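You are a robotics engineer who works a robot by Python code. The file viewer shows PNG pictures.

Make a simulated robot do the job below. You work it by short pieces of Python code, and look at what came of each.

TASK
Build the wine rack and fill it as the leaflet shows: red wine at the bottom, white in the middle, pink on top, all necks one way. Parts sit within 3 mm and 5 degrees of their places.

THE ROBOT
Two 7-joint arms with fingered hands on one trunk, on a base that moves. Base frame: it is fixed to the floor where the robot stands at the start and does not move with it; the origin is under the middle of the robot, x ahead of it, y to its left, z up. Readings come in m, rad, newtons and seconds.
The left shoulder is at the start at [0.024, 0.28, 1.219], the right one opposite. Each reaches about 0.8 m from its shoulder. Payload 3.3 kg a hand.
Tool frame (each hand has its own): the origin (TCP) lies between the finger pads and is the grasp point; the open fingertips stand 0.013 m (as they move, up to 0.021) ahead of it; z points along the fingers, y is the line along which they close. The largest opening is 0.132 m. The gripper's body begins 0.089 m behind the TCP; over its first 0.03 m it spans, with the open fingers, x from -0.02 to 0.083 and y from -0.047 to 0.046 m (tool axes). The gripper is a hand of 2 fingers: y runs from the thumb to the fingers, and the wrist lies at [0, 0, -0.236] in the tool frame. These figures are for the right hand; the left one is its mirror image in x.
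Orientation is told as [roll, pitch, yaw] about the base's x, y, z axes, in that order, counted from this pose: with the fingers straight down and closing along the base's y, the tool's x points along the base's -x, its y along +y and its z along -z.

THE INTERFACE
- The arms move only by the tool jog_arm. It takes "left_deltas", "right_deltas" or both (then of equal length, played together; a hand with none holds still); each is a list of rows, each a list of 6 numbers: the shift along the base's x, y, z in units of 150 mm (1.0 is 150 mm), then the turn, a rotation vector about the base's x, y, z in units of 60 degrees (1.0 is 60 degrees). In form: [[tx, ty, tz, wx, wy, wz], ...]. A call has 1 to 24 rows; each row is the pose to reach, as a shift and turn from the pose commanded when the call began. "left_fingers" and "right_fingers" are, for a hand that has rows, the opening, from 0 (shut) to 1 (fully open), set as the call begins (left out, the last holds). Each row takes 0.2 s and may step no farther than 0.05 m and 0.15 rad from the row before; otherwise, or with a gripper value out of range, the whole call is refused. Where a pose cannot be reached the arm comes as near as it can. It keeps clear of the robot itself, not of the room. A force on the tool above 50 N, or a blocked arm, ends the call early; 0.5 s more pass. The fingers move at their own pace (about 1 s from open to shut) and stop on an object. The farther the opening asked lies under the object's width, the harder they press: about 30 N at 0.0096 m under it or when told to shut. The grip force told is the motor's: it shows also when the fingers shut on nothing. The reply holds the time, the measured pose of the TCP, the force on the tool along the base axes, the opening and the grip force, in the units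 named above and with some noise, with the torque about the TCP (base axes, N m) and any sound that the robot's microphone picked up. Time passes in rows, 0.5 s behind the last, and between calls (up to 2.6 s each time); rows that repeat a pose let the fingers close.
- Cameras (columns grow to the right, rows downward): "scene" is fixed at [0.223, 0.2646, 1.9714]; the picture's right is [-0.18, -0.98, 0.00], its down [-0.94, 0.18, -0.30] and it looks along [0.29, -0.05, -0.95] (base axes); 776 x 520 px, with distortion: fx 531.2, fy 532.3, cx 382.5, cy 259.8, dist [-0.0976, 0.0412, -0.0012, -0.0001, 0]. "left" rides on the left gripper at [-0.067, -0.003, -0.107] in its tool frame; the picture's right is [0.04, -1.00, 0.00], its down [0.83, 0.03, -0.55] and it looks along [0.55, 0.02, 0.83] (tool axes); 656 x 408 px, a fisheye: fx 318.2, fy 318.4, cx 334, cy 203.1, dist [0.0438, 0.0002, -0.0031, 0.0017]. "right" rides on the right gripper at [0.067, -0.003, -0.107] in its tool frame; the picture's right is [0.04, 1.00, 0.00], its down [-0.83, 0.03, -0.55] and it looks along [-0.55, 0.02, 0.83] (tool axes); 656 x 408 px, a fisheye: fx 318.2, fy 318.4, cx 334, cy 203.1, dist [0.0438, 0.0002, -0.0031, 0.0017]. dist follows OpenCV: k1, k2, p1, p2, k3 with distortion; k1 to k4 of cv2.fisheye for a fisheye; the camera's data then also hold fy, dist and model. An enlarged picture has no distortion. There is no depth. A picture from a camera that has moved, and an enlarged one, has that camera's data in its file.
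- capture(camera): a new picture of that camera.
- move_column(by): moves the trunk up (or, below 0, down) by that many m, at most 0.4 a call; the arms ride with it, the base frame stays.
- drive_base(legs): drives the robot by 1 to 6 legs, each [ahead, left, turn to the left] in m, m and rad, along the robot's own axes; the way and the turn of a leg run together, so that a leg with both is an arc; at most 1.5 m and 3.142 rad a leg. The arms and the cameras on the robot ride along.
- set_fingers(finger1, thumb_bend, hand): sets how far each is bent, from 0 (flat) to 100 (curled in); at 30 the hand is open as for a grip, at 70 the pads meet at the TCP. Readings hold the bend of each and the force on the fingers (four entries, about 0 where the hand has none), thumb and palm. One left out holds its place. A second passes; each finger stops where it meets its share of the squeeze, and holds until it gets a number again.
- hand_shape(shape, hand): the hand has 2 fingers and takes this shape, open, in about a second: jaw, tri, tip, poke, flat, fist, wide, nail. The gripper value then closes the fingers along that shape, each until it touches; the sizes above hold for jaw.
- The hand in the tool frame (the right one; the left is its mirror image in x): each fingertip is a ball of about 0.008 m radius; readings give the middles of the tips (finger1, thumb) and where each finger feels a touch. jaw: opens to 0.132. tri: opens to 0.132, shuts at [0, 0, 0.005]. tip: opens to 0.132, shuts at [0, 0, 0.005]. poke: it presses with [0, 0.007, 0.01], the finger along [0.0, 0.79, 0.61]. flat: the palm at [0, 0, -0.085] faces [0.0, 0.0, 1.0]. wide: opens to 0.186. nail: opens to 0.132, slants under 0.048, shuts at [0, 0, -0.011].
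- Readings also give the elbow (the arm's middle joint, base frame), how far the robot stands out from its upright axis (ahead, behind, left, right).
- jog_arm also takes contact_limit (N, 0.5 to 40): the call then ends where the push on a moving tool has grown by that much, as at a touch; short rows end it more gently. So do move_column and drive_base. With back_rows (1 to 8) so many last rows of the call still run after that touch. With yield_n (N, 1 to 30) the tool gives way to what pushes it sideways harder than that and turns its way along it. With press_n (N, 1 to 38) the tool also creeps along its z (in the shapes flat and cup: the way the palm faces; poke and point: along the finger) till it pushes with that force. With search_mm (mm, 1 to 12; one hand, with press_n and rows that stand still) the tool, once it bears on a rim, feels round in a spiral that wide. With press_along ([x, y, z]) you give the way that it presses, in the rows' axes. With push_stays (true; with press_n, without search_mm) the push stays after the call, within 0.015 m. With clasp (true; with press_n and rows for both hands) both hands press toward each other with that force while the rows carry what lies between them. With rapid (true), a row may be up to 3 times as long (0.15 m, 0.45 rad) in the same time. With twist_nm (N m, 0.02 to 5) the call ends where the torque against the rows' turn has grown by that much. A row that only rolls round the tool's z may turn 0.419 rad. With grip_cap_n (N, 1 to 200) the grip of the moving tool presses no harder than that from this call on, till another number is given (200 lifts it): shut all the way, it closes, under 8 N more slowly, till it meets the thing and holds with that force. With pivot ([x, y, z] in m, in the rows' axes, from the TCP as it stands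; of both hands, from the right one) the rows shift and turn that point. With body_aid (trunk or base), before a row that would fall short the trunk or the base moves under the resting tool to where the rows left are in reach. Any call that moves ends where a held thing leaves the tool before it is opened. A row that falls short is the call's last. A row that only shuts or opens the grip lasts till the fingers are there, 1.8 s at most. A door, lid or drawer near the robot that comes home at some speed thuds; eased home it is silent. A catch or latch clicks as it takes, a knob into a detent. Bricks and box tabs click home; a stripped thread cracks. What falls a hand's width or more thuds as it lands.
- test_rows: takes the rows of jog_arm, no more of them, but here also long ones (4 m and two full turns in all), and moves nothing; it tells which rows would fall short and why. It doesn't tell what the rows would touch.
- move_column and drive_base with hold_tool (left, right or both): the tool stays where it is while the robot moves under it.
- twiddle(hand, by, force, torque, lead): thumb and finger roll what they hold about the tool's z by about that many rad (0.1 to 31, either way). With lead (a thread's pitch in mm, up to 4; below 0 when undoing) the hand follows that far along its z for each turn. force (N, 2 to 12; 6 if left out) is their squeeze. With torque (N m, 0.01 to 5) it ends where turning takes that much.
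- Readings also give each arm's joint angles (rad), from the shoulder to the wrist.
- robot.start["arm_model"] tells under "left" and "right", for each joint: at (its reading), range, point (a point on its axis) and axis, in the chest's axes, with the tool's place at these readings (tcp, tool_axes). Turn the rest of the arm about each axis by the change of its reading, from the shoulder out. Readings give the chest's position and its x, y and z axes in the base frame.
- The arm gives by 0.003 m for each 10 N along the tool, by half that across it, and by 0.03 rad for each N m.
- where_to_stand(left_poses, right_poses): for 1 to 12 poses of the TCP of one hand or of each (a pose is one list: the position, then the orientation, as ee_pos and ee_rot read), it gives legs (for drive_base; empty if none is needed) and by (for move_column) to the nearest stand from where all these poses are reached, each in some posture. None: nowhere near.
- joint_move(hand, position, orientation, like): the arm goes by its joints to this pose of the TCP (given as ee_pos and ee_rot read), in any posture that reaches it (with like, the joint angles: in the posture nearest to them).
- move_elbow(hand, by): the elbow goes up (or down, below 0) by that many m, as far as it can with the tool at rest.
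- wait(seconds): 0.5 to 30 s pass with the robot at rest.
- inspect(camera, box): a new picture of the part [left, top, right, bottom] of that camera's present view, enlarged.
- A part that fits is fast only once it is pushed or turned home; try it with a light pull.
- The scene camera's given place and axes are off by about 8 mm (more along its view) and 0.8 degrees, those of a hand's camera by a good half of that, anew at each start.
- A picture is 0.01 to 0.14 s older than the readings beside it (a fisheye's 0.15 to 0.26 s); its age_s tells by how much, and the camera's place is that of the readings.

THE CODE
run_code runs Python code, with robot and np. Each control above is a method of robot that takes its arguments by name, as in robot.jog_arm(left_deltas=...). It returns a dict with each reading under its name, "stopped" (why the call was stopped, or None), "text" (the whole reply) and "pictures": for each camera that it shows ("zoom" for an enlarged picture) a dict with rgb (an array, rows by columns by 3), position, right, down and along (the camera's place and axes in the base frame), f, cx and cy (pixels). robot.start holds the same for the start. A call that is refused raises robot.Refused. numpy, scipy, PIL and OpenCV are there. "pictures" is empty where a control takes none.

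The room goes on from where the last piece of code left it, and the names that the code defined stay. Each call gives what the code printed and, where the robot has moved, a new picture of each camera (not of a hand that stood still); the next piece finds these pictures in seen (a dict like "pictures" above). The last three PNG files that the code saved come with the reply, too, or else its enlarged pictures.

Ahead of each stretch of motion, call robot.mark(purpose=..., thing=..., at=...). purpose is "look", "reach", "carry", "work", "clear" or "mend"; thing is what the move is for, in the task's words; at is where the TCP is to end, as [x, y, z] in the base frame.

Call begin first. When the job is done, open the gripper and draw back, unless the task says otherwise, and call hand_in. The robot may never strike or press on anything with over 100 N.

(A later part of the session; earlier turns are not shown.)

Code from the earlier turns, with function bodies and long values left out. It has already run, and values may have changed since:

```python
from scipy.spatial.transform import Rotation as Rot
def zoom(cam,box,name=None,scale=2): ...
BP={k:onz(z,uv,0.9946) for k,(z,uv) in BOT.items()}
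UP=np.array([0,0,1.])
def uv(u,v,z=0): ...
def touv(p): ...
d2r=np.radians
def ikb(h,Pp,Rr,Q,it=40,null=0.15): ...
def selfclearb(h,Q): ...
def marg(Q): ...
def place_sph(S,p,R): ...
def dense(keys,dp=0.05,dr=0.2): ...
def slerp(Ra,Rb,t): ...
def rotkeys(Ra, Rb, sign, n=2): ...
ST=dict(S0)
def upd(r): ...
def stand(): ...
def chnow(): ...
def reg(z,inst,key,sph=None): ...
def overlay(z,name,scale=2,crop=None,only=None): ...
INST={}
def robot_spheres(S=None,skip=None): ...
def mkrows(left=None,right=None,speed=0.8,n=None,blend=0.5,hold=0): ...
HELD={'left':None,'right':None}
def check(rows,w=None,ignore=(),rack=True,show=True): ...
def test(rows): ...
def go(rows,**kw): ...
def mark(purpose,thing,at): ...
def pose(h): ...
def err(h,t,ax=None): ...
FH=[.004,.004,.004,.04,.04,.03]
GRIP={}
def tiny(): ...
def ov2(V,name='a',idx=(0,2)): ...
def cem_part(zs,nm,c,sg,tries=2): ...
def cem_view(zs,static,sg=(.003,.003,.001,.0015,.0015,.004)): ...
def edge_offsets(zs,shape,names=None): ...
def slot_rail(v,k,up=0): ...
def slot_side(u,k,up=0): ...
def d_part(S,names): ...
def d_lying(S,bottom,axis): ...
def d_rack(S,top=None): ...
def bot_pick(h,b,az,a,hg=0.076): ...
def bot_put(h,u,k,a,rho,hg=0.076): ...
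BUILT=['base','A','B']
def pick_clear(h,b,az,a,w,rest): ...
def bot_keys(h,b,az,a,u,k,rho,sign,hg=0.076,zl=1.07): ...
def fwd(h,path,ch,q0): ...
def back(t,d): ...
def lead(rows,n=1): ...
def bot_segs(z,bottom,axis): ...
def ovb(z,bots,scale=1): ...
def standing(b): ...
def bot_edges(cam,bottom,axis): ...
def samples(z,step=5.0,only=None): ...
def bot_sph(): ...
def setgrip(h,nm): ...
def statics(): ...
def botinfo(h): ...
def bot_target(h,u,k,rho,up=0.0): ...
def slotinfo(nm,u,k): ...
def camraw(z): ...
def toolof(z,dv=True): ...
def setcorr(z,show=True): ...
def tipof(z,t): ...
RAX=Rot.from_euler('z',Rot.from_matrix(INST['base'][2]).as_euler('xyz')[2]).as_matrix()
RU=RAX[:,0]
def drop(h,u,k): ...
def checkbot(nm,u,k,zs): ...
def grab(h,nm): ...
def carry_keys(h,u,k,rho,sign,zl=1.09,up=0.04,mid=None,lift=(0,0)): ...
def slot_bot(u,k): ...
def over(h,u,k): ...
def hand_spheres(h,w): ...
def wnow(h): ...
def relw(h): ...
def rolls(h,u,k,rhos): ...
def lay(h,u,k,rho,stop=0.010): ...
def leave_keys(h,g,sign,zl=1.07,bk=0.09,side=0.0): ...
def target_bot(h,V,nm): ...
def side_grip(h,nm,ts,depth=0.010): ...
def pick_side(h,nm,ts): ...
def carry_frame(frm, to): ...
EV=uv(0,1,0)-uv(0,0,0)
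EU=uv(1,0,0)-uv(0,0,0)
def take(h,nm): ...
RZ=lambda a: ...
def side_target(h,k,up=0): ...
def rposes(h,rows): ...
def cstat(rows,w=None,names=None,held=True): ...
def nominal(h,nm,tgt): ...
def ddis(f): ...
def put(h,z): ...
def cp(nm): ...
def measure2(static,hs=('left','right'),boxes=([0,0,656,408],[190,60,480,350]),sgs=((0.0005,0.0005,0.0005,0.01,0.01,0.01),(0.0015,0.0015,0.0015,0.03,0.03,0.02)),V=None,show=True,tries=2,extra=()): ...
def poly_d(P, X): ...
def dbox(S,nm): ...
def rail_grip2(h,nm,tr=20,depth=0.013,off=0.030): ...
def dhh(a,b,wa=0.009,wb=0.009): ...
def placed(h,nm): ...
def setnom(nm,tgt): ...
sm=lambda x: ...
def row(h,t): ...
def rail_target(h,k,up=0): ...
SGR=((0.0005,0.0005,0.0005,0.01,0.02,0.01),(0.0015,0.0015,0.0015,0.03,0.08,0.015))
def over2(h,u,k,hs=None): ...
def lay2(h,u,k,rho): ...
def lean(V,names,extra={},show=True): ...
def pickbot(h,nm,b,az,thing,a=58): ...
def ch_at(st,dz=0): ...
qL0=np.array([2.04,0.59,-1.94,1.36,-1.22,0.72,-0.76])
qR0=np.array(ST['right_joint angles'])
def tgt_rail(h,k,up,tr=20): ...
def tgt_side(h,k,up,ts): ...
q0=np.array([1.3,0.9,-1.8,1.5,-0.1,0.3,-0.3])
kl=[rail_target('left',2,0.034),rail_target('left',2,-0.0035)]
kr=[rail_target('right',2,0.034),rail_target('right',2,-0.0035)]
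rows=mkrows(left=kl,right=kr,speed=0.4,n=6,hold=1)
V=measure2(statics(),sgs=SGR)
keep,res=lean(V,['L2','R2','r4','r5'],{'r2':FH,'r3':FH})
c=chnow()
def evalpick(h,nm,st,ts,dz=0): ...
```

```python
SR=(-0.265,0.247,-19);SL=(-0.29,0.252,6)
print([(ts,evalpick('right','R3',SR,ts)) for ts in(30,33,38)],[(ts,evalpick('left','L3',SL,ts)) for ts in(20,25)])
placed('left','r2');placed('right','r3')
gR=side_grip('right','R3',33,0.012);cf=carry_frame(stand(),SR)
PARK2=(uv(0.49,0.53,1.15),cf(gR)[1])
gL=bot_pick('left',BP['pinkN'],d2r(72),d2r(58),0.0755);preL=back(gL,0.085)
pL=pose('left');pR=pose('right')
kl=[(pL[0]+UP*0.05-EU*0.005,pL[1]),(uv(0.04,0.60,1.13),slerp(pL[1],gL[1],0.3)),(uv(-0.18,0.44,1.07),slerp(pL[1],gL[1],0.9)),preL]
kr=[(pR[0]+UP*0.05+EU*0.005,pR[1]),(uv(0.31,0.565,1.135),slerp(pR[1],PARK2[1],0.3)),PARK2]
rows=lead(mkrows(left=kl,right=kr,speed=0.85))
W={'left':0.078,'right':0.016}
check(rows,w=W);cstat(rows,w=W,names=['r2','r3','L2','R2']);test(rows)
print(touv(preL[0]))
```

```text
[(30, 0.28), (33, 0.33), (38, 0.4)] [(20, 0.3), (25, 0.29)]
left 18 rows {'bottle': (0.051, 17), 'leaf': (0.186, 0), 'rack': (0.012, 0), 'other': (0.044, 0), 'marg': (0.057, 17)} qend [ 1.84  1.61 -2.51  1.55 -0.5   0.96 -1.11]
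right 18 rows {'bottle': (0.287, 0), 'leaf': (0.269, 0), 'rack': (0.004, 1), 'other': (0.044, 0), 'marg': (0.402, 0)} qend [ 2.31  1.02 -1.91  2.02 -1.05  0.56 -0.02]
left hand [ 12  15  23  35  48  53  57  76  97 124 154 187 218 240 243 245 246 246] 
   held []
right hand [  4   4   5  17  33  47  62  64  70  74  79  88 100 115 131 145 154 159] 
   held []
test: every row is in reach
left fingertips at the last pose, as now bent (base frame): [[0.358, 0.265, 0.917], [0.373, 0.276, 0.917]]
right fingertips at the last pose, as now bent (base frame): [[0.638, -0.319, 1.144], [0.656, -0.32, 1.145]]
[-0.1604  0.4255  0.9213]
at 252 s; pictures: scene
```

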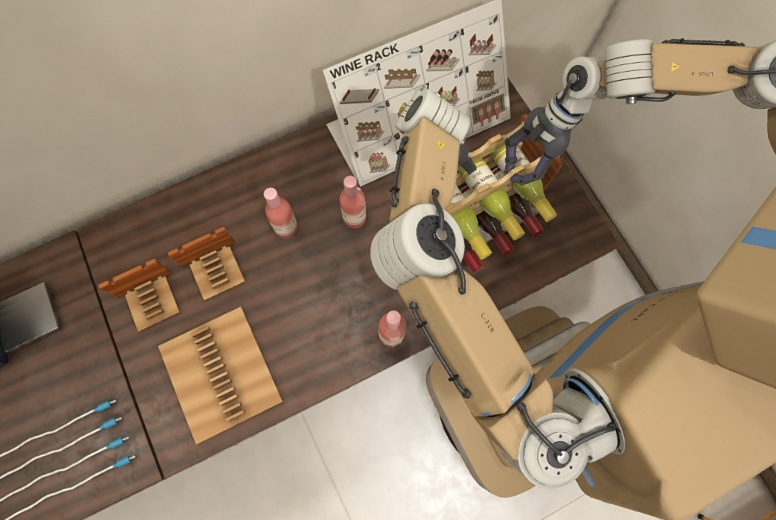

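```python
c=chnow();qn=np.array(ST['left_joint angles'])
def fwdm(h,path,ch,q0):
    Q=np.array([q0]);m=[];QQ=[]
    for i,(p,R) in enumerate(path):
        Q,e=ikb(h,np.array([ch[1].T@(p-ch[0])]),np.array([ch[1].T@R]),Q,it=30 if i==0 else 9,null=0.12)
        m.append(marg(Q)[0] if e[0]<3e-3 and selfclearb(h,Q)[0]>0 else -1);QQ.append(Q[0].copy())
    return np.array(m),np.array(QQ)
for az in(40,50,60,70):
  for a in(58,52):
    g=bot_pick('left',BP['pinkN'],d2r(az),d2r(a),0.0755);pre=back(g,0.075)
    p1,Rb=bot_put('left',0.08,2,d2r(a),d2r(6),0.0755);f=rotkeys(g[1],Rb,1)
    K=[pL,(uv(0.04,0.60,1.13),slerp(pL[1],g[1],0.3)),(pre[0]*[1,1,0]+UP*1.05,g[1]),pre,g,(g[0]+UP*0.1+EV*0.02,g[1]),(uv(-0.07,0.54,1.13),f(0.1)),(uv(0.10,0.58,1.18),f(0.55)),(p1+UP*0.08,Rb),(p1,Rb)]
    m,Q=fwdm('left',dense(K),c,qn);print(az,a,np.round(m*100).astype(int).tolist())
```

```text
40 58 [51, 57, 55, 53, 49, 52, 35, 22, 13, 11, 14, 17, 19, 17, 1, -100, 1, 9, 18, 21, 19, 21, 26, 25, 25, 27, 31, 36, 44, 50, 49, 48, 46, 30, 13, 12, 10]
40 52 [51, 57, 54, 51, 47, 49, 37, 22, 13, 8, 9, 15, 23, 24, 5, -100, 0, 9, 19, 17, 16, 19, 26, 24, 24, 25, 29, 34, 41, 43, 42, 42, 41, 26, 11, 9, 6]
50 58 [51, 57, 55, 53, 49, 52, 45, 34, 28, 28, 33, 36, 36, 13, -100, -100, -100, 3, 13, 19, 25, 33, 41, 39, 38, 38, 41, 45, 51, 53, 52, 51, 45, 29, 13, 11, 9]
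50 52 [51, 57, 54, 51, 47, 49, 47, 34, 27, 24, 27, 32, 40, 22, 0, -100, -100, 16, 33, 30, 30, 33, 40, 37, 36, 36, 34, 32, 31, 32, 33, 34, 35, 27, 12, 10, 7]
60 58 [51, 58, 55, 53, 49, 52, 52, 47, 44, 38, 34, 49, 32, 5, -100, 0, 18, 33, 47, 48, 47, 50, 51, 45, 40, 35, 31, 29, 28, 29, 31, 32, 34, 31, 15, 14, 11]
60 52 [51, 57, 55, 51, 47, 49, 48, 44, 37, 29, 24, 39, 41, 19, -100, 0, 20, 35, 46, 43, 44, 48, 39, 36, 33, 31, 29, 28, 27, 29, 31, 33, 34, 28, 13, 10, 7]
70 58 [51, 57, 56, 53, 49, 51, 51, 47, 40, 31, 23, 42, 29, 8, 9, 17, 26, 37, 48, 61, 63, 53, 41, 38, 36, 34, 32, 31, 33, 35, 36, 34, 15, 13, 11]
70 52 [51, 57, 55, 51, 47, 48, 47, 43, 35, 25, 15, 33, 37, 20, 13, 15, 27, 38, 49, 58, 54, 43, 32, 32, 31, 31, 30, 30, 32, 34, 35, 31, 13, 10, 7]
at 252 s; pictures: none, as the robot has not moved
```

```python
gL=bot_pick('left',BP['pinkN'],d2r(73),d2r(57),0.0755);preL=back(gL,0.072)
kl=[(pL[0]+UP*0.05-EU*0.005,pL[1]),(uv(0.04,0.60,1.13),slerp(pL[1],gL[1],0.3)),(uv(-0.175,0.44,1.07),slerp(pL[1],gL[1],0.9)),preL]
kr=[(pR[0]+UP*0.06+EU*0.005,pR[1]),(uv(0.31,0.565,1.14),slerp(pR[1],PARK2[1],0.3)),PARK2]
rows=lead(mkrows(left=kl,right=kr,speed=0.85))
check(rows,w=W);test(rows)
mark('clear','rails',preL[0])
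r=go(rows,left_fingers=0.59,right_fingers=0.125)
V=measure2(statics())
err('left',preL)
bL=target_bot('left',V[:2],'pinkN')
zK=reg(zoom('scene',[385,95,605,285]),statics(),'s',robot_spheres());overlay(zK,'k',1.5)
keep,res=lean(V+[zK],['L2','R2','r2','r3'])
for a in keep: INST[a]=keep[a]
```

```text
left 18 rows {'bottle': (0.041, 17), 'leaf': (0.186, 0), 'rack': (0.012, 0), 'other': (0.044, 0), 'marg': (0.067, 16)} qend [ 1.8   1.58 -2.5   1.58 -0.44  0.93 -1.06]
right 18 rows {'bottle': (0.287, 0), 'leaf': (0.269, 0), 'rack': (0.004, 1), 'other': (0.044, 0), 'marg': (0.402, 0)} qend [ 2.31  1.02 -1.91  2.02 -1.05  0.56 -0.02]
test: every row is in reach
left fingertips at the last pose, as now bent (base frame): [[0.366, 0.256, 0.911], [0.38, 0.267, 0.911]]
right fingertips at the last pose, as now bent (base frame): [[0.638, -0.319, 1.144], [0.656, -0.32, 1.145]]
t 258.3 stopped None stand (np.float64(0.2561), np.float64(0.1493), np.float64(0.03)) chest z 1.2569 []
  left uvz [-0.1497  0.4293  0.9103] F [0.7, -0.2, -0.3] T [-0.01, 0.01, 0.0] w 0.0776 grip 0.1 q [ 1.8   1.59 -2.5   1.6  -0.45  0.9  -1.06]
  right uvz [0.4924 0.5302 1.1457] F [-0.9, 0.2, 0.2] T [0.02, -0.02, 0.0] w 0.0174 grip 0.1 q [ 2.31  1.04 -1.91  2.03 -1.05  0.56 -0.02]
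  >> ["left joints allow a turn about the tool's z of: [1.92, -4.014]", "right joints allow a turn about the tool's z of: [2.967, -2.967]"]
[('l', 249, 256, 0.41), ('l', 609, 617, 0.44), ('r', 171, 173, 0.4), ('r', 856, 891, 0.39)]
corr left [-0.5 -0.7  0.6] [ 0.13 -0.06 -0.07]
corr right [ 0.3 -0.1 -0.1] [0.1  0.13 0.07]
scores [0.79, 0.73]
err left [ 0.2 -1.3 -3.6] [-0.33  0.26  0.1 ]
pinkN moved [-0.2  0.1]
[('l', 249, 258, 0.4), ('l', 607, 617, 0.41), ('r', 170, 172, 0.38), ('r', 857, 893, 0.34), ('s', 1141, 1145, 0.24)]
L2 [-134.8    0.2  179.9] rot deg [-0.22  0.06 90.11]
R2 [135.2  -0.3 179.9] rot deg [ -0.15   0.02 -89.89]
r2 [  0.1  38.2 205.8] rot deg [ 0.09 -0.02 -0.11]
r3 [  0.4 -37.8 205.8] rot deg [ 0.04  0.02 -0.08]
at 258 s; pictures: scene, right, left, k.png
```

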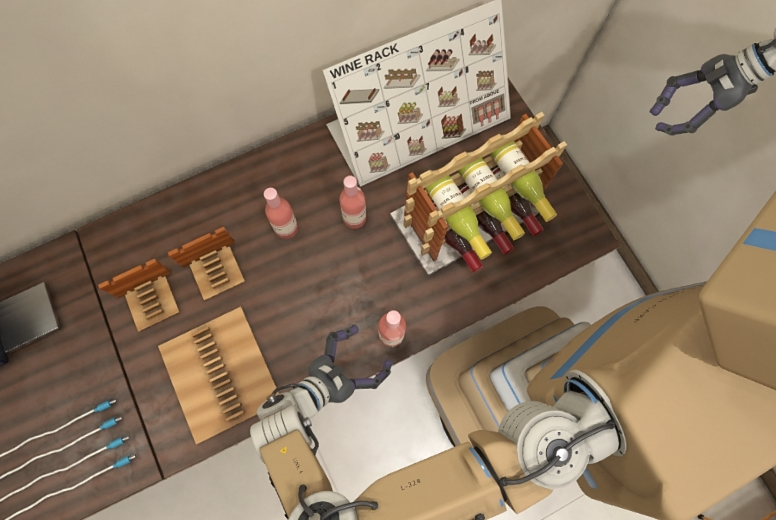

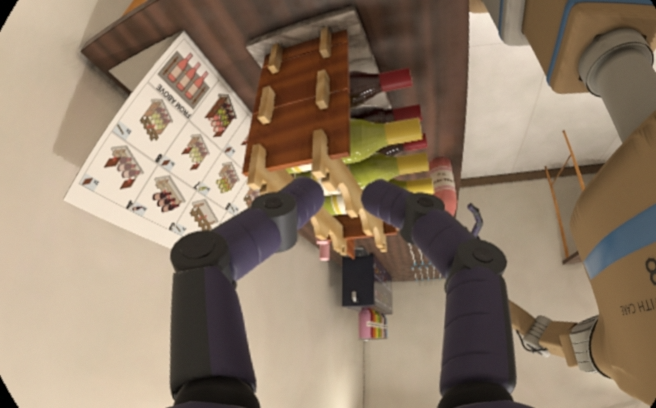

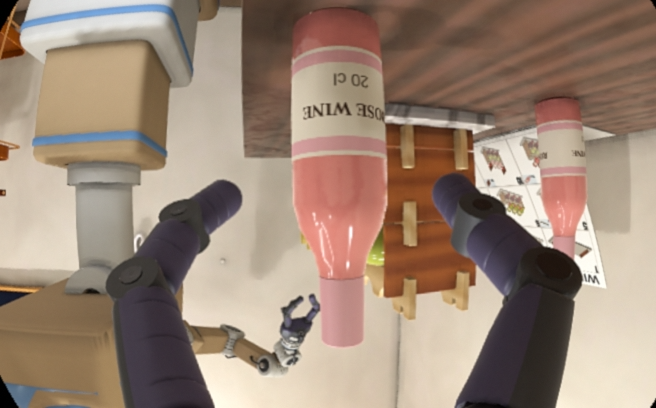

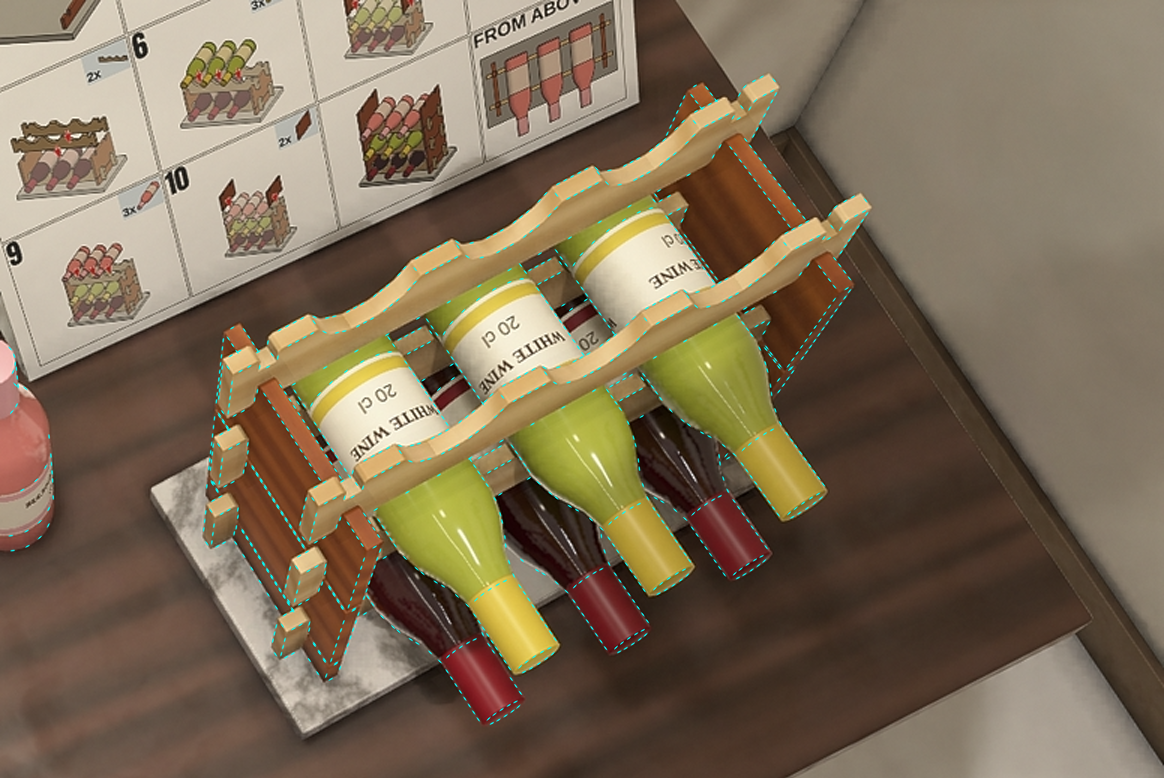

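```python
V=pickbot('left','pinkN',bL,73,'pink wine',a=57);tiny()
rolls('left',0.08,2,(0,3,6,9,12))
p0,Ra=pose('left');t=bot_target('left',0.08,2,8,0.04);f=rotkeys(Ra,t[1],1)
kl=[(p0+UP*0.12+EV*0.015,f(0.0)),(uv(-0.075,0.52,1.135),f(0.12)),(uv(0.10,0.57,1.19),f(0.58)),(t[0]+UP*0.05,f(1.0),(0.4,0.6)),t]
rows=mkrows(left=kl,n=24);check(rows);test(rows)
def steps(rows):
    for k,D in rows.items():
        D=np.vstack([np.zeros(6),D]);print(k,'max step',round((np.linalg.norm(np.diff(D[:,:3],axis=0),axis=1)*0.15).max(),4),round(max(np.linalg.norm((Rot.from_rotvec(a[3:]*np.pi/3)*Rot.from_rotvec(b[3:]*np.pi/3).inv()).as_rotvec()) for a,b in zip(D[1:],D[:-1])),3))
steps(rows)
```

```text
left 4 rows {'bottle': (0.209, 3), 'leaf': (0.321, 3), 'rack': (0.154, 3), 'other': (0.599, 3), 'marg': (0.076, 0)} qend [ 1.43  1.4  -2.38  1.64 -0.02  0.75 -0.85]
t 259.8 stopped None stand (np.float64(0.2561), np.float64(0.1493), np.float64(0.03)) chest z 1.2556 []
  left uvz [-0.0921  0.4468  0.8791] F [-0.7, -0.4, 0.2] T [-0.01, 0.01, 0.01] w 0.0776 grip 0.1 q [ 1.48  1.42 -2.41  1.68 -0.05  0.74 -0.86]
  >> ["left joints allow a turn about the tool's z of: [2.094, -3.84]"]
err left [-0.1 -0.9  2.8] [-0.05 -0.19 -0.12]
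t 261.7 stopped None stand (np.float64(0.2561), np.float64(0.1493), np.float64(0.03)) chest z 1.2556 []
  left uvz [-0.0921  0.447   0.8789] F [1.0, 0.0, 0.4] T [0.01, 0.02, -0.03] w 0.0481 grip 30.0 q [ 1.48  1.42 -2.41  1.68 -0.05  0.74 -0.86]
  >> ["left joints allow a turn about the tool's z of: [2.094, -3.84]"]
pinkN [-303.1 -159.2  -46.1] rot deg [ 0.16  0.12 71.61]
pinkN grip height 76.0 axis offset [-0.3  0.4 -0.4] angle to tool 57.2 side 0.0
[[0.0003, 0.0321, 0.0045], [-0.0004, -0.0317, 0.0036]]
rho 0 (parts,bottles) held/open [(7.9, 59.6), (7.9, 62.7)] relw 0.063
rho 3 (parts,bottles) held/open [(7.4, 58.9), (7.2, 61.4)] relw 0.063
rho 6 (parts,bottles) held/open [(6.5, 57.3), (6.1, 59.5)] relw 0.063
rho 9 (parts,bottles) held/open [(5.2, 55.7), (4.7, 57.5)] relw 0.063
rho 12 (parts,bottles) held/open [(4.0, 54.1), (3.4, 55.5)] relw 0.063
left 24 rows {'bottle': (0.164, 9), 'leaf': (0.234, 23), 'rack': (0.037, 23), 'heldrack': (0.028, 23), 'other': (0.151, 23), 'marg': (0.162, 23)} qend [ 2.26 -0.24 -1.98  1.55 -1.06  0.09 -1.22]
test: every row is in reach
left fingertips at the last pose, as now bent (base frame): [[0.657, -0.073, 1.093], [0.678, -0.133, 1.103]]
left_deltas max step 0.0426 0.128
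at 262 s; pictures: scene, left, tiny.png
```

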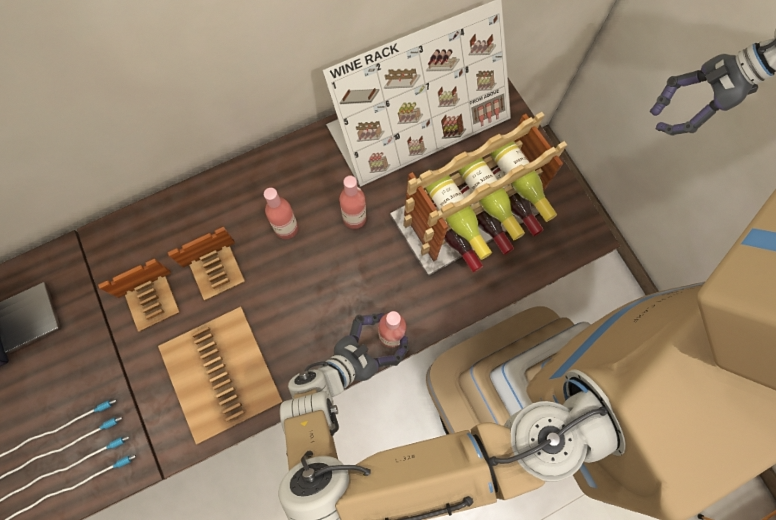

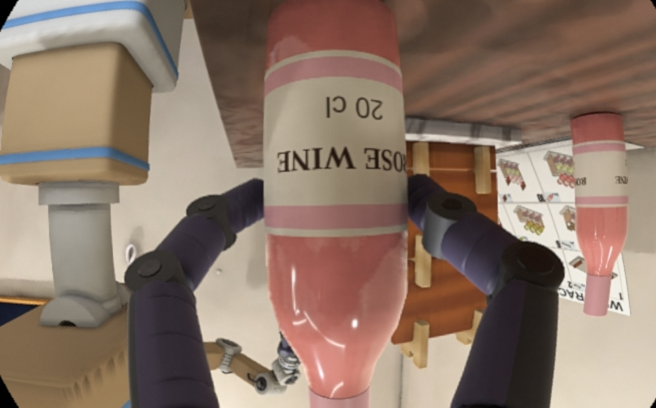

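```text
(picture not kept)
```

```python
mark('carry','pink wine',bot_target('left',0.08,2,7)[0])
r=go(rows)
V=over2('left',0.08,2,hs=('left','right'))
V=over2('left',0.08,2,hs=('left','right'))
ov2(V,'a',idx=(1,3));rolls('left',0.08,2,(4,7))
```

```text
t 267.0 stopped None stand (np.float64(0.2561), np.float64(0.1493), np.float64(0.03)) chest z 1.2572 []
  left uvz [0.2871 0.6106 1.1007] F [0.4, 0.6, -3.3] T [0.0, 0.01, 0.01] w 0.0482 grip 30.2 q [ 2.2  -0.22 -1.89  1.54 -1.16  0.02 -1.25]
  >> ["left joints allow a turn about the tool's z of: [0.175, -4.363]"]
pinkN [ 82.   60.3 254.6] rot deg [88.76 24.25 -1.09]
pinkN grip height 76.4 axis offset [-0.6  1.1 -0.9] angle to tool 56.0 side 0.4
pinkN mid offset u,v,z [ 1.4  2.8 42.7] yaw -0.6 neck-up 1.1
[[0.0003, 0.0321, 0.0045], [-0.0004, -0.0317, 0.0036]] corr [ 0.6 -0.5  2.8]
pinkN [ 82.1  60.4 254.8] rot deg [88.84 22.38 -1.07]
pinkN grip height 76.5 axis offset [-0.7  1.  -1.1] angle to tool 56.0 side 0.4
pinkN mid offset u,v,z [ 1.5  2.9 42.9] yaw -0.6 neck-up 1.1
[[0.0003, 0.0321, 0.0045], [-0.0004, -0.0317, 0.0036]] corr [ 0.6 -0.5  2.8]
rho 4 (parts,bottles) held/open [(6.0, 57.4), (5.7, 59.8)] relw 0.063
rho 7 (parts,bottles) held/open [(4.9, 55.8), (4.4, 57.9)] relw 0.063
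at 267 s; pictures: scene, left, a.png
```

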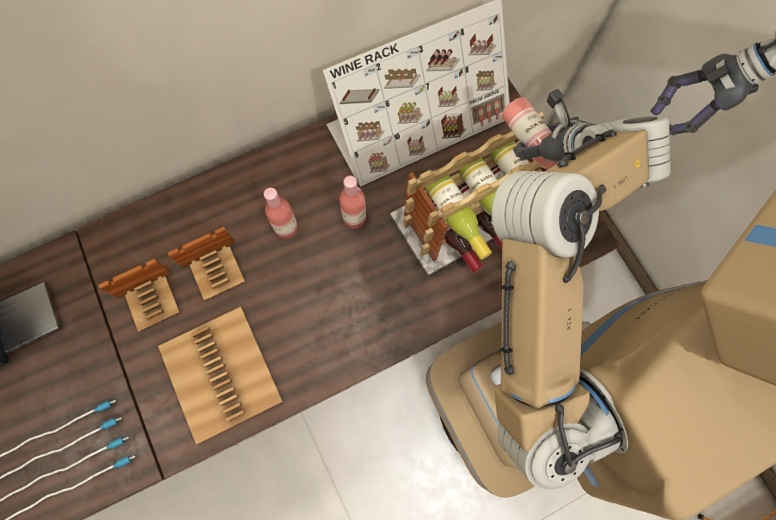

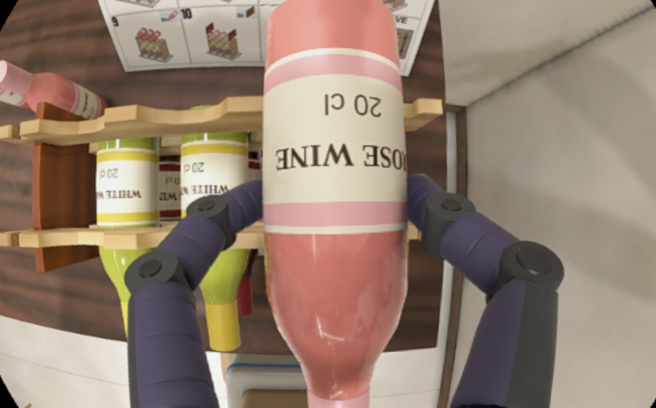

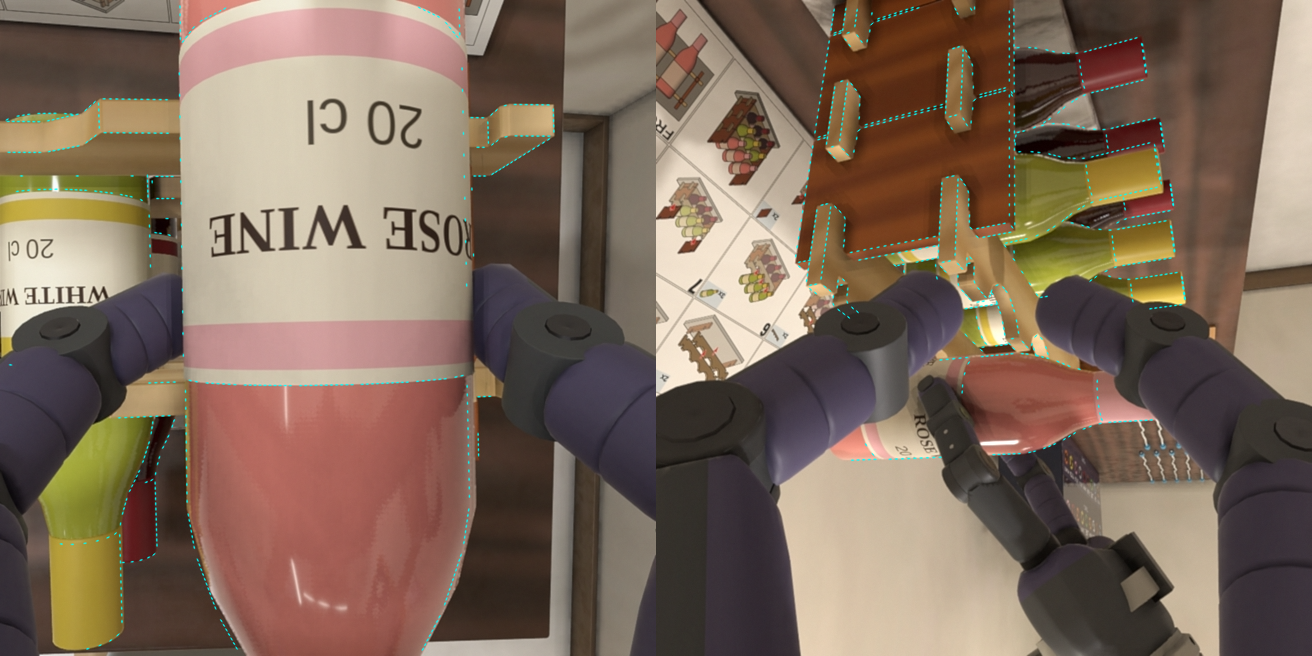

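```python
t1=bot_target('left',0.08,2,6,0.010);rows=mkrows(left=[t1],speed=0.4);check(rows);test(rows)
mark('carry','pink wine',bot_target('left',0.08,2,6)[0])
r=go(rows)
V=over2('left',0.08,2,hs=('left','right'))
ov2(V,'a',idx=(1,3))
```

```text
left 3 rows {'bottle': (0.296, 2), 'leaf': (0.219, 2), 'rack': (0.011, 2), 'heldrack': (0.006, 2), 'other': (0.15, 0), 'marg': (0.129, 2)} qend [ 2.15 -0.27 -1.95  1.53 -1.15 -0.03 -1.22]
test: every row is in reach
left fingertips at the last pose, as now bent (base frame): [[0.654, -0.073, 1.061], [0.675, -0.133, 1.068]]
t 269.1 stopped None stand (np.float64(0.2561), np.float64(0.1493), np.float64(0.03)) chest z 1.258 []
  left uvz [0.2853 0.6056 1.0716] F [0.5, 0.0, -4.2] T [-0.03, 0.0, -0.01] w 0.0482 grip 29.8 q [ 2.07 -0.25 -1.84  1.53 -1.27 -0.11 -1.26]
  >> ["left joints allow a turn about the tool's z of: [0.175, -4.363]"]
pinkN [ 78.6  57.5 221.3] rot deg [89.85 23.75  0.05]
pinkN grip height 76.5 axis offset [-0.9  0.9 -1.3] angle to tool 56.1 side 0.3
pinkN mid offset u,v,z [-1.3 -0.   8.4] yaw 0.1 neck-up 0.1
[[0.0003, 0.0321, 0.0045], [-0.0004, -0.0317, 0.0036]] corr [0.8 0.8 0.2]
at 269 s; pictures: scene, left, a.png
```

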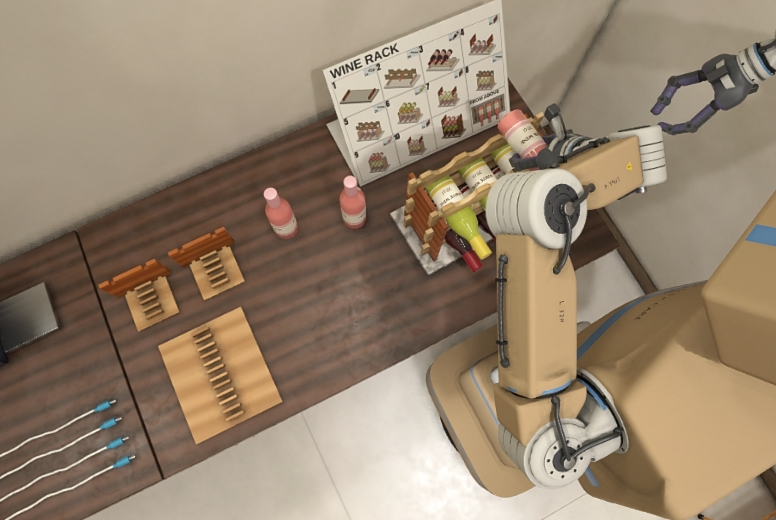

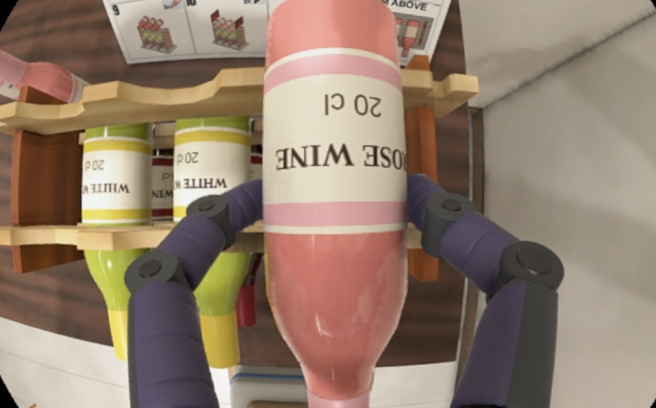

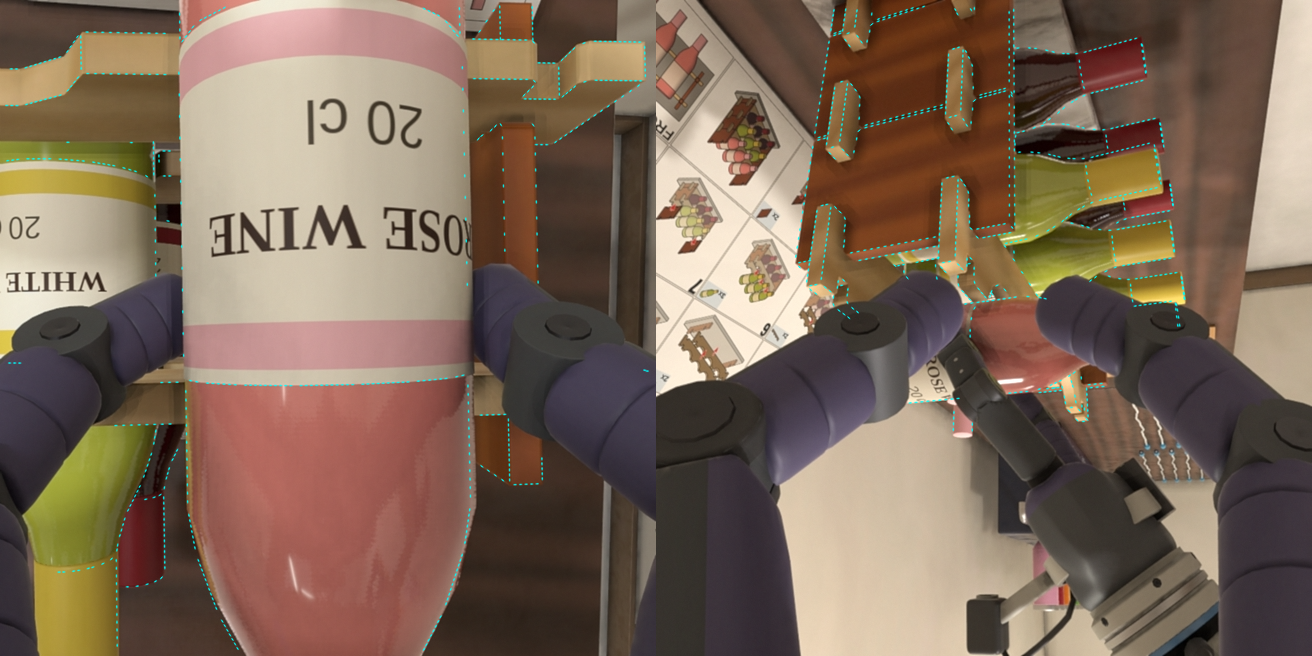

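```python
def touchdown(h,u,k,rho,names):
    nm=GRIP[h][0]
    t1=bot_target(h,u,k,rho,0.004);t0=bot_target(h,u,k,rho,-0.002)
    rows={h+'_deltas':[row(h,t1),row(h,((t0[0]+t1[0])/2,t0[1])),row(h,t0)]}
    r=go(rows,contact_limit=4.5)
    V=measure2(statics(),sgs=((0.0007,0.0007,0.0007,0.015,0.015,1e-4),),show=False)
    keep,res=lean(V,names,{nm:[.003,.003,.003,.02,.02,1e-4]})
    setcorr(V[0]);setgrip(h,nm);slotinfo(nm,u,k)
    ov2(V,'a',idx=(1,3))
    for a in names:
        if INST[a][0]!='bottle': INST[a]=keep[a]
    print(ST[h+'_finger forces'],ST[h+'_fingertips']);return V
mark('carry','pink wine',bot_target('left',0.08,2,6)[0])
V=touchdown('left',0.08,2,6,['L2','R2','r2','r3'])
```

```text
t 270.7 stopped stopped in row 3 (left hand): the force on the tool changed by as much as was asked; the commanded pose now lies on the row's line, as far along as the tool got stand (np.float64(0.2561), np.float64(0.1493), np.float64(0.03)) chest z 1.258 []
  left uvz [0.2863 0.6067 1.0601] F [0.7, 0.4, -1.6] T [-0.02, 0.01, 0.01] w 0.048 grip 30.4 q [ 2.05 -0.25 -1.86  1.53 -1.26 -0.14 -1.24]
  >> ["left joints allow a turn about the tool's z of: [0.0, -4.363]", "stopped in row 3 (left hand): the force on the tool changed by as much as was asked; the commanded pose now lies on the row's line, as far along as the tool got"]
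pinkN [ 79.3  56.9 213.2] rot deg [90.27 22.09  0.31]
[('l', 596, 601, 0.33), ('l', 495, 528, 0.48), ('r', 152, 155, 0.4), ('r', 734, 774, 0.42)]
L2 [-135.5    0.1  179.9] rot deg [ 0.85 -0.22 89.94]
R2 [135.1  -0.1 180.1] rot deg [  0.16  -0.14 -89.77]
r2 [ -0.1  38.3 206.1] rot deg [-0.15 -0.01  0.05]
r3 [  0.3 -37.9 205.9] rot deg [ 0.11  0.02 -0.05]
pinkN [ 79.4  57.2 213.9] rot deg [90.47 22.18  0.38]
corr left [0.7 0.9 0.7] [-0.02 -0.09 -0.08]
pinkN mid offset u,v,z [-0.4 -0.3  0.5] yaw 0.2 neck-up -0.4
[29.0, 0.1, 0.1, 0.0, 28.8, 0.0] [[0.0003, 0.0321, 0.0045], [-0.0004, -0.0317, 0.0036]]
at 271 s; pictures: scene, left, a.png
```

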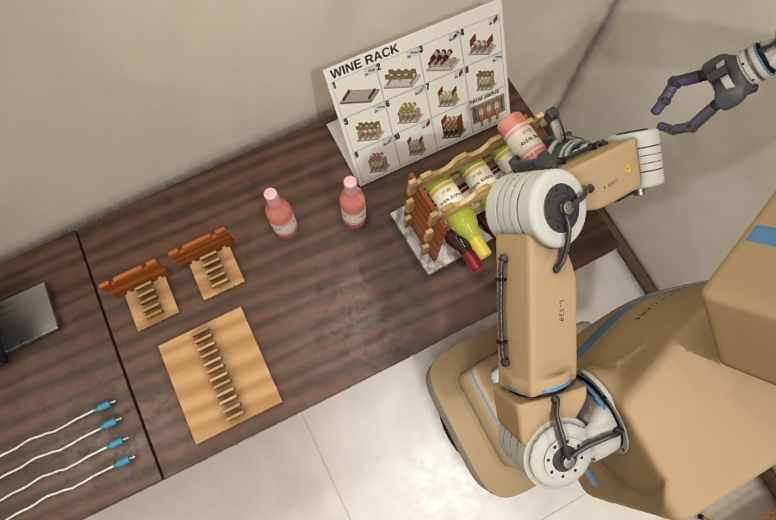

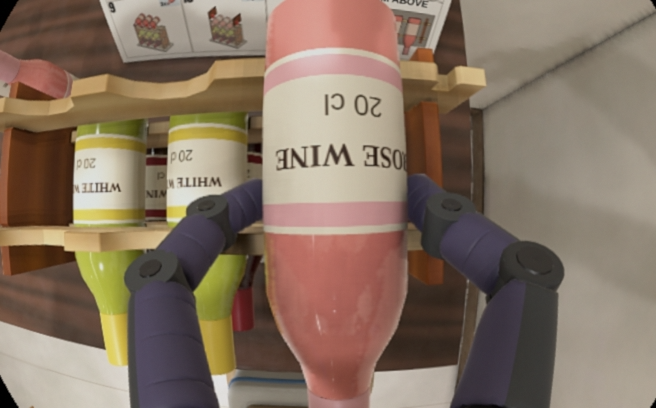

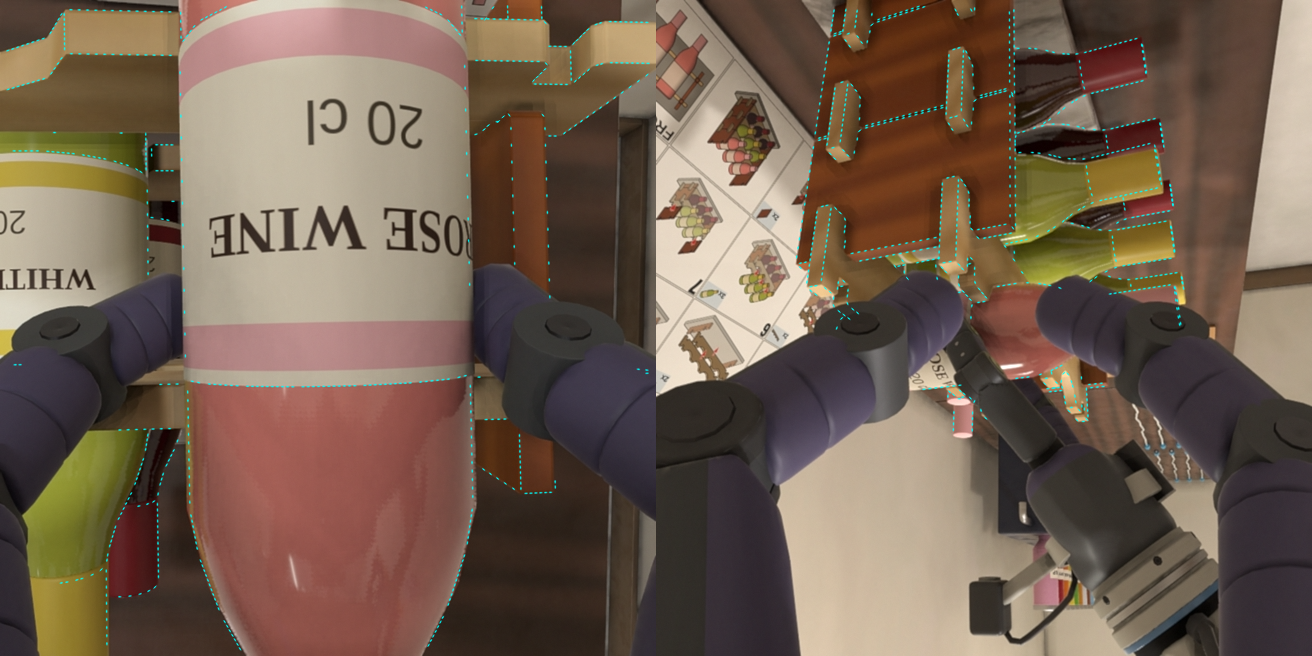

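```python
wr=relw('left');drop('left',0.08,2)
gL=bot_pick('left',BP['pinkR'],d2r(42),d2r(58),0.0755)
def leave2(g,zl,bk=0.085,side=-0.002):
    p,R=pose('left');f=rotkeys(R,g[1],-1);pre=back(g,bk);A=p-R[:,2]*0.02+UP*0.055+RU*side
    return [(A,R,(0.3,0.5)),(uv(0.10,0.59,zl),f(0.35)),(pre[0]*[1,1,0]+UP*1.08-g[1][:,2]*[1,1,0]*0.02,f(0.92),(0.4,0.5)),pre]
kl=leave2(gL,1.16)
rows=lead(mkrows(left=kl,n=23));steps(rows)
check(rows,w={'left':wr});check(rows,w={'left':0.078});test(rows)
print(np.round([touv(p) for p,R in rposes('left',rows)],3).T)
```

```text
left_deltas max step 0.0468 0.141
left 24 rows {'bottle': (0.047, 23), 'leaf': (0.178, 23), 'rack': (0.004, 0), 'other': (0.148, 2), 'marg': (0.156, 0)} qend [ 1.24  1.14 -1.86  1.42 -0.    0.34 -0.29]
left 24 rows {'bottle': (0.051, 23), 'leaf': (0.179, 23), 'rack': (0.004, 0), 'other': (0.147, 2), 'marg': (0.156, 0)} qend [ 1.24  1.14 -1.86  1.42 -0.    0.34 -0.29]
test: every row is in reach
left fingertips at the last pose, as now bent (base frame): [[0.612, 0.247, 0.918], [0.639, 0.305, 0.918]]
[[ 0.286  0.286  0.285  0.267  0.237  0.208  0.179  0.152  0.126  0.102  0.079  0.056  0.035  0.014 -0.006 -0.026 -0.045 -0.064 -0.081 -0.095 -0.097
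  -0.094 -0.092 -0.092]
 [ 0.607  0.605  0.6    0.596  0.594  0.593  0.593  0.593  0.596  0.599  0.603  0.609  0.614  0.621  0.628  0.635  0.642  0.649  0.657  0.664  0.669
   0.672  0.674  0.675]
 [ 1.061  1.074  1.1    1.127  1.137  1.143  1.148  1.149  1.149  1.147  1.143  1.139  1.133  1.126  1.118  1.11   1.101  1.087  1.069  1.038  0.992
   0.956  0.933  0.921]]
at 271 s; pictures: scene
```

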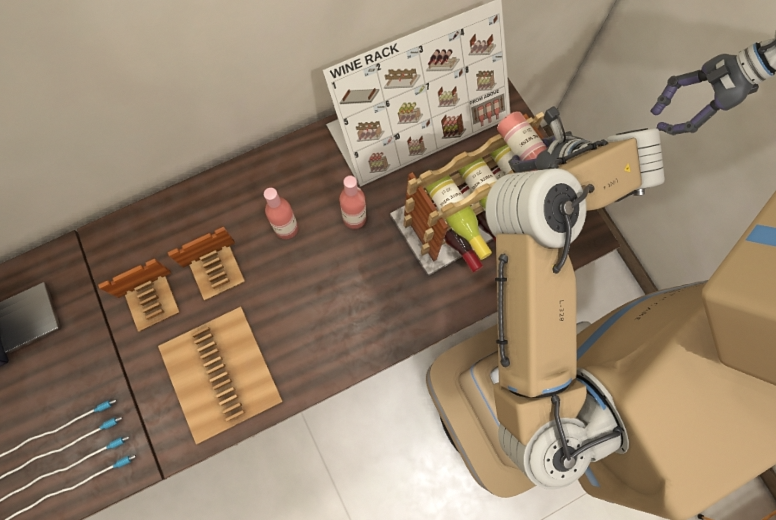

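```python
def rackrows(h,rows,w): return [int(1000*d_rack(place_sph(hand_spheres(h,w),p,R))) for p,R in rposes(h,rows)]
rr=rackrows('left',rows,0.078);print(rr)
assert min(rr[3:])>15
mark('clear','pink wine',kl[-1][0])
r=go(rows,left_fingers=0.59)
V=measure2(statics())
bL=target_bot('left',V[:2],'pinkR')
zK=reg(zoom('scene',[385,95,605,285]),statics(),'s',robot_spheres())
checkbot('pinkN',0.08,2,[zK]+V[2:]);overlay(zK,'k',1.5)
```

```text
[4, 10, 24, 42, 51, 65, 67, 67, 62, 59, 54, 50, 49, 51, 58, 67, 78, 89, 96, 103, 103, 98, 95, 94]
t 277.5 stopped None stand (np.float64(0.2561), np.float64(0.1493), np.float64(0.03)) chest z 1.2575 []
  left uvz [-0.0909  0.675   0.9223] F [0.0, 1.0, -0.5] T [-0.02, -0.01, 0.01] w 0.0794 grip 0.0 q [ 1.21  1.16 -1.8   1.47 -0.04  0.31 -0.31]
  >> ["left joints allow a turn about the tool's z of: [2.967, -4.189]"]
[('l', 563, 572, 0.4), ('l', 211, 221, 0.43), ('r', 160, 160, 0.39), ('r', 795, 834, 0.42)]
corr left [-0.7 -0.1 -1.6] [ 0.1  -0.03 -0.12]
corr right [-1.   0.2 -0.7] [0.01 0.09 0.05]
scores [0.77, 0.71]
pinkR moved [ 0.1 -0.1]
pinkN mid offset u,v,z [-0.  -0.6  0.9] yaw 0.3 neck-up -0.5
at 278 s; pictures: scene, left, k.png
```

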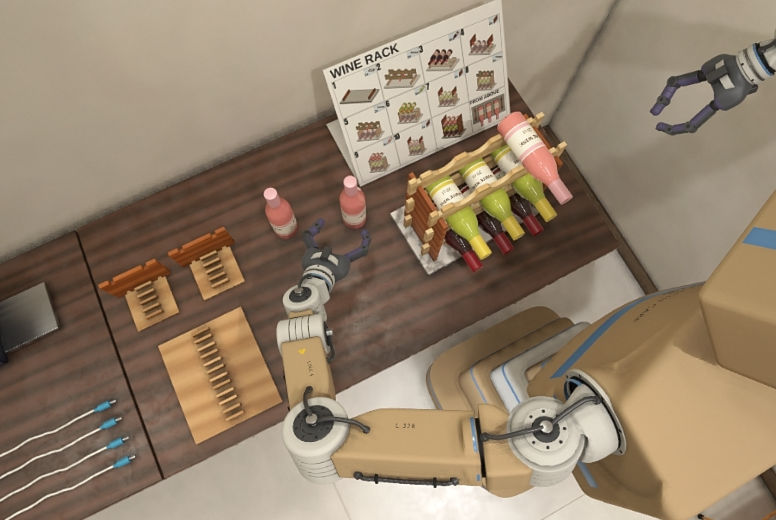

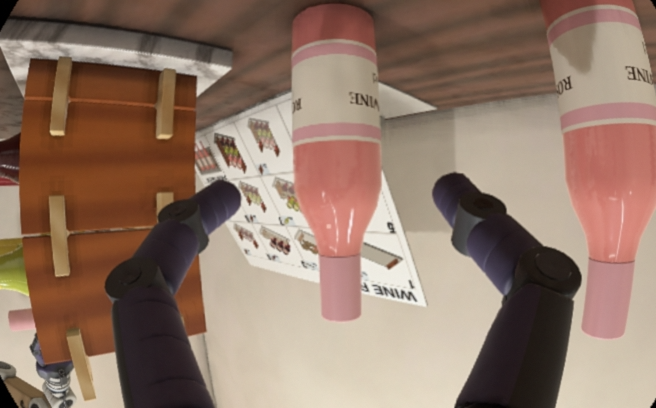

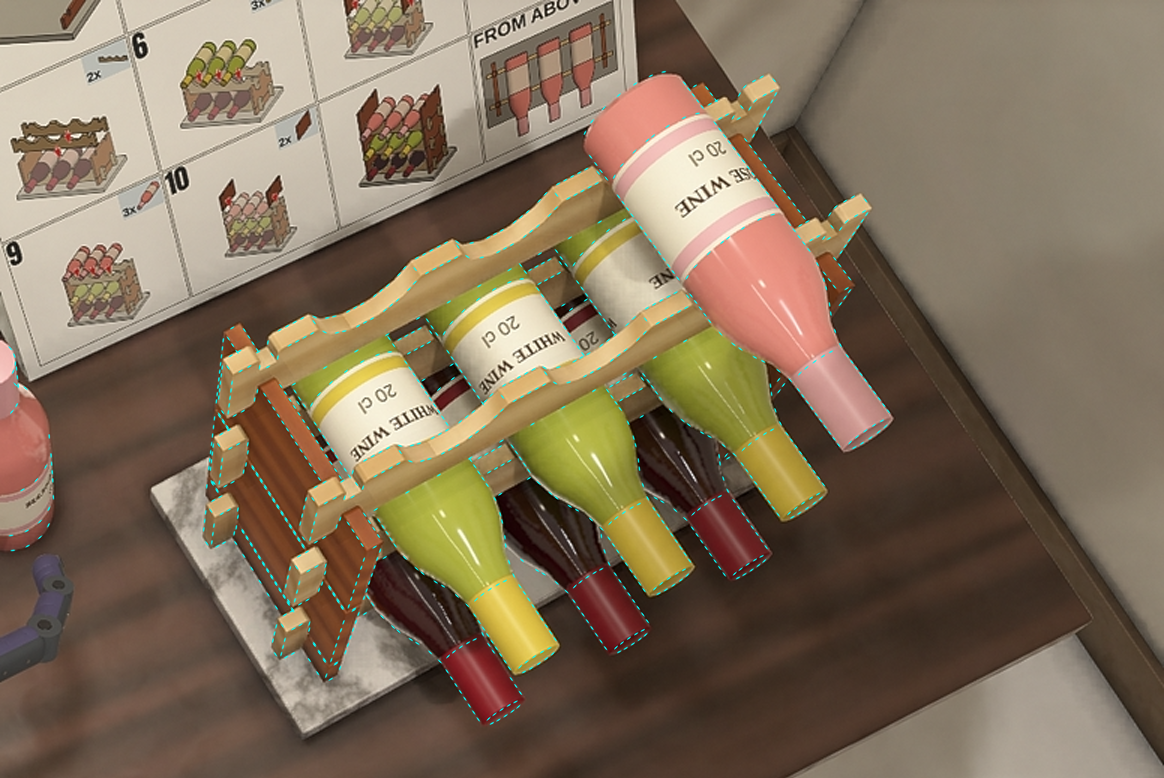

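```python
V=pickbot('left','pinkR',bL,42,'pink wine',a=58);tiny()
rolls('left',0,2,(0,3,6,9))
p0,Ra=pose('left');t=bot_target('left',0,2,5,0.04);f=rotkeys(Ra,t[1],1)
kl=[(p0+UP*0.13-EU*0.008-EV*0.005,f(0.0)),(uv(-0.05,0.69,1.15),f(0.12)),(uv(0.07,0.63,1.195),f(0.58)),(t[0]+UP*0.05,f(1.0),(0.4,0.6)),t]
rows=mkrows(left=kl,n=24);check(rows);test(rows);steps(rows)
def heldrows(h,rows): return [int(1000*d_rack(place_sph(HELD[h],p,R))) for p,R in rposes(h,rows)]
print(heldrows('left',rows));print(rackrows('left',rows,0.05))
```

```text
left 4 rows {'bottle': (0.058, 2), 'leaf': (0.097, 3), 'rack': (0.06, 3), 'other': (0.567, 3), 'marg': (0.662, 3)} qend [ 1.13  0.84 -1.78  1.11  0.01  0.35 -0.28]
t 278.9 stopped None stand (np.float64(0.2561), np.float64(0.1493), np.float64(0.03)) chest z 1.2576 []
  left uvz [-0.0437  0.7291  0.8743] F [0.4, -0.8, 0.3] T [0.02, -0.01, 0.01] w 0.0794 grip 0.0 q [ 1.14  0.86 -1.77  1.16 -0.01  0.32 -0.29]
  >> ["left joints allow a turn about the tool's z of: [3.142, -6.283]"]
err left [-0.4  0.4 -1.9] [-0.19  0.36 -0.2 ]
t 281.3 stopped None stand (np.float64(0.2561), np.float64(0.1493), np.float64(0.03)) chest z 1.2567 []
  left uvz [-0.0437  0.7294  0.874 ] F [1.6, 0.3, 1.1] T [0.01, -0.04, -0.01] w 0.0485 grip 30.0 q [ 1.14  0.86 -1.77  1.16 -0.01  0.32 -0.29]
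  >> ["left joints allow a turn about the tool's z of: [3.142, -6.283]"]
pinkR [-239.3  121.4  -46.8] rot deg [-0.02 -0.47 69.76]
pinkR grip height 74.7 axis offset [-0.8  0.2 -1.2] angle to tool 57.4 side 0.0
[[0.0, 0.0315, 0.0046], [0.0007, -0.0326, 0.0039]]
rho 0 (parts,bottles) held/open [(8.3, 8.9), (8.3, 3.2)] relw 0.063
rho 3 (parts,bottles) held/open [(8.0, 10.2), (7.8, 4.0)] relw 0.063
rho 6 (parts,bottles) held/open [(6.9, 11.2), (6.5, 4.6)] relw 0.063
rho 9 (parts,bottles) held/open [(5.7, 12.0), (5.2, 5.0)] relw 0.063
left 24 rows {'bottle': (0.063, 0), 'leaf': (0.058, 0), 'rack': (0.027, 23), 'heldrack': (0.028, 23), 'other': (0.224, 23), 'marg': (0.345, 19)} qend [ 2.29 -0.02 -1.99  1.82 -1.09  0.01 -1.23]
test: every row is in reach
left fingertips at the last pose, as now bent (base frame): [[0.63, 0.002, 1.095], [0.651, -0.058, 1.101]]
left_deltas max step 0.0483 0.145
[56, 63, 89, 87, 84, 84, 81, 79, 77, 75, 72, 70, 70, 72, 75, 78, 79, 80, 79, 74, 67, 57, 38, 27]
[67, 67, 69, 69, 70, 78, 88, 94, 97, 99, 101, 103, 105, 107, 106, 105, 103, 100, 99, 92, 78, 56, 34, 26]
at 281 s; pictures: scene, left, tiny.png
```

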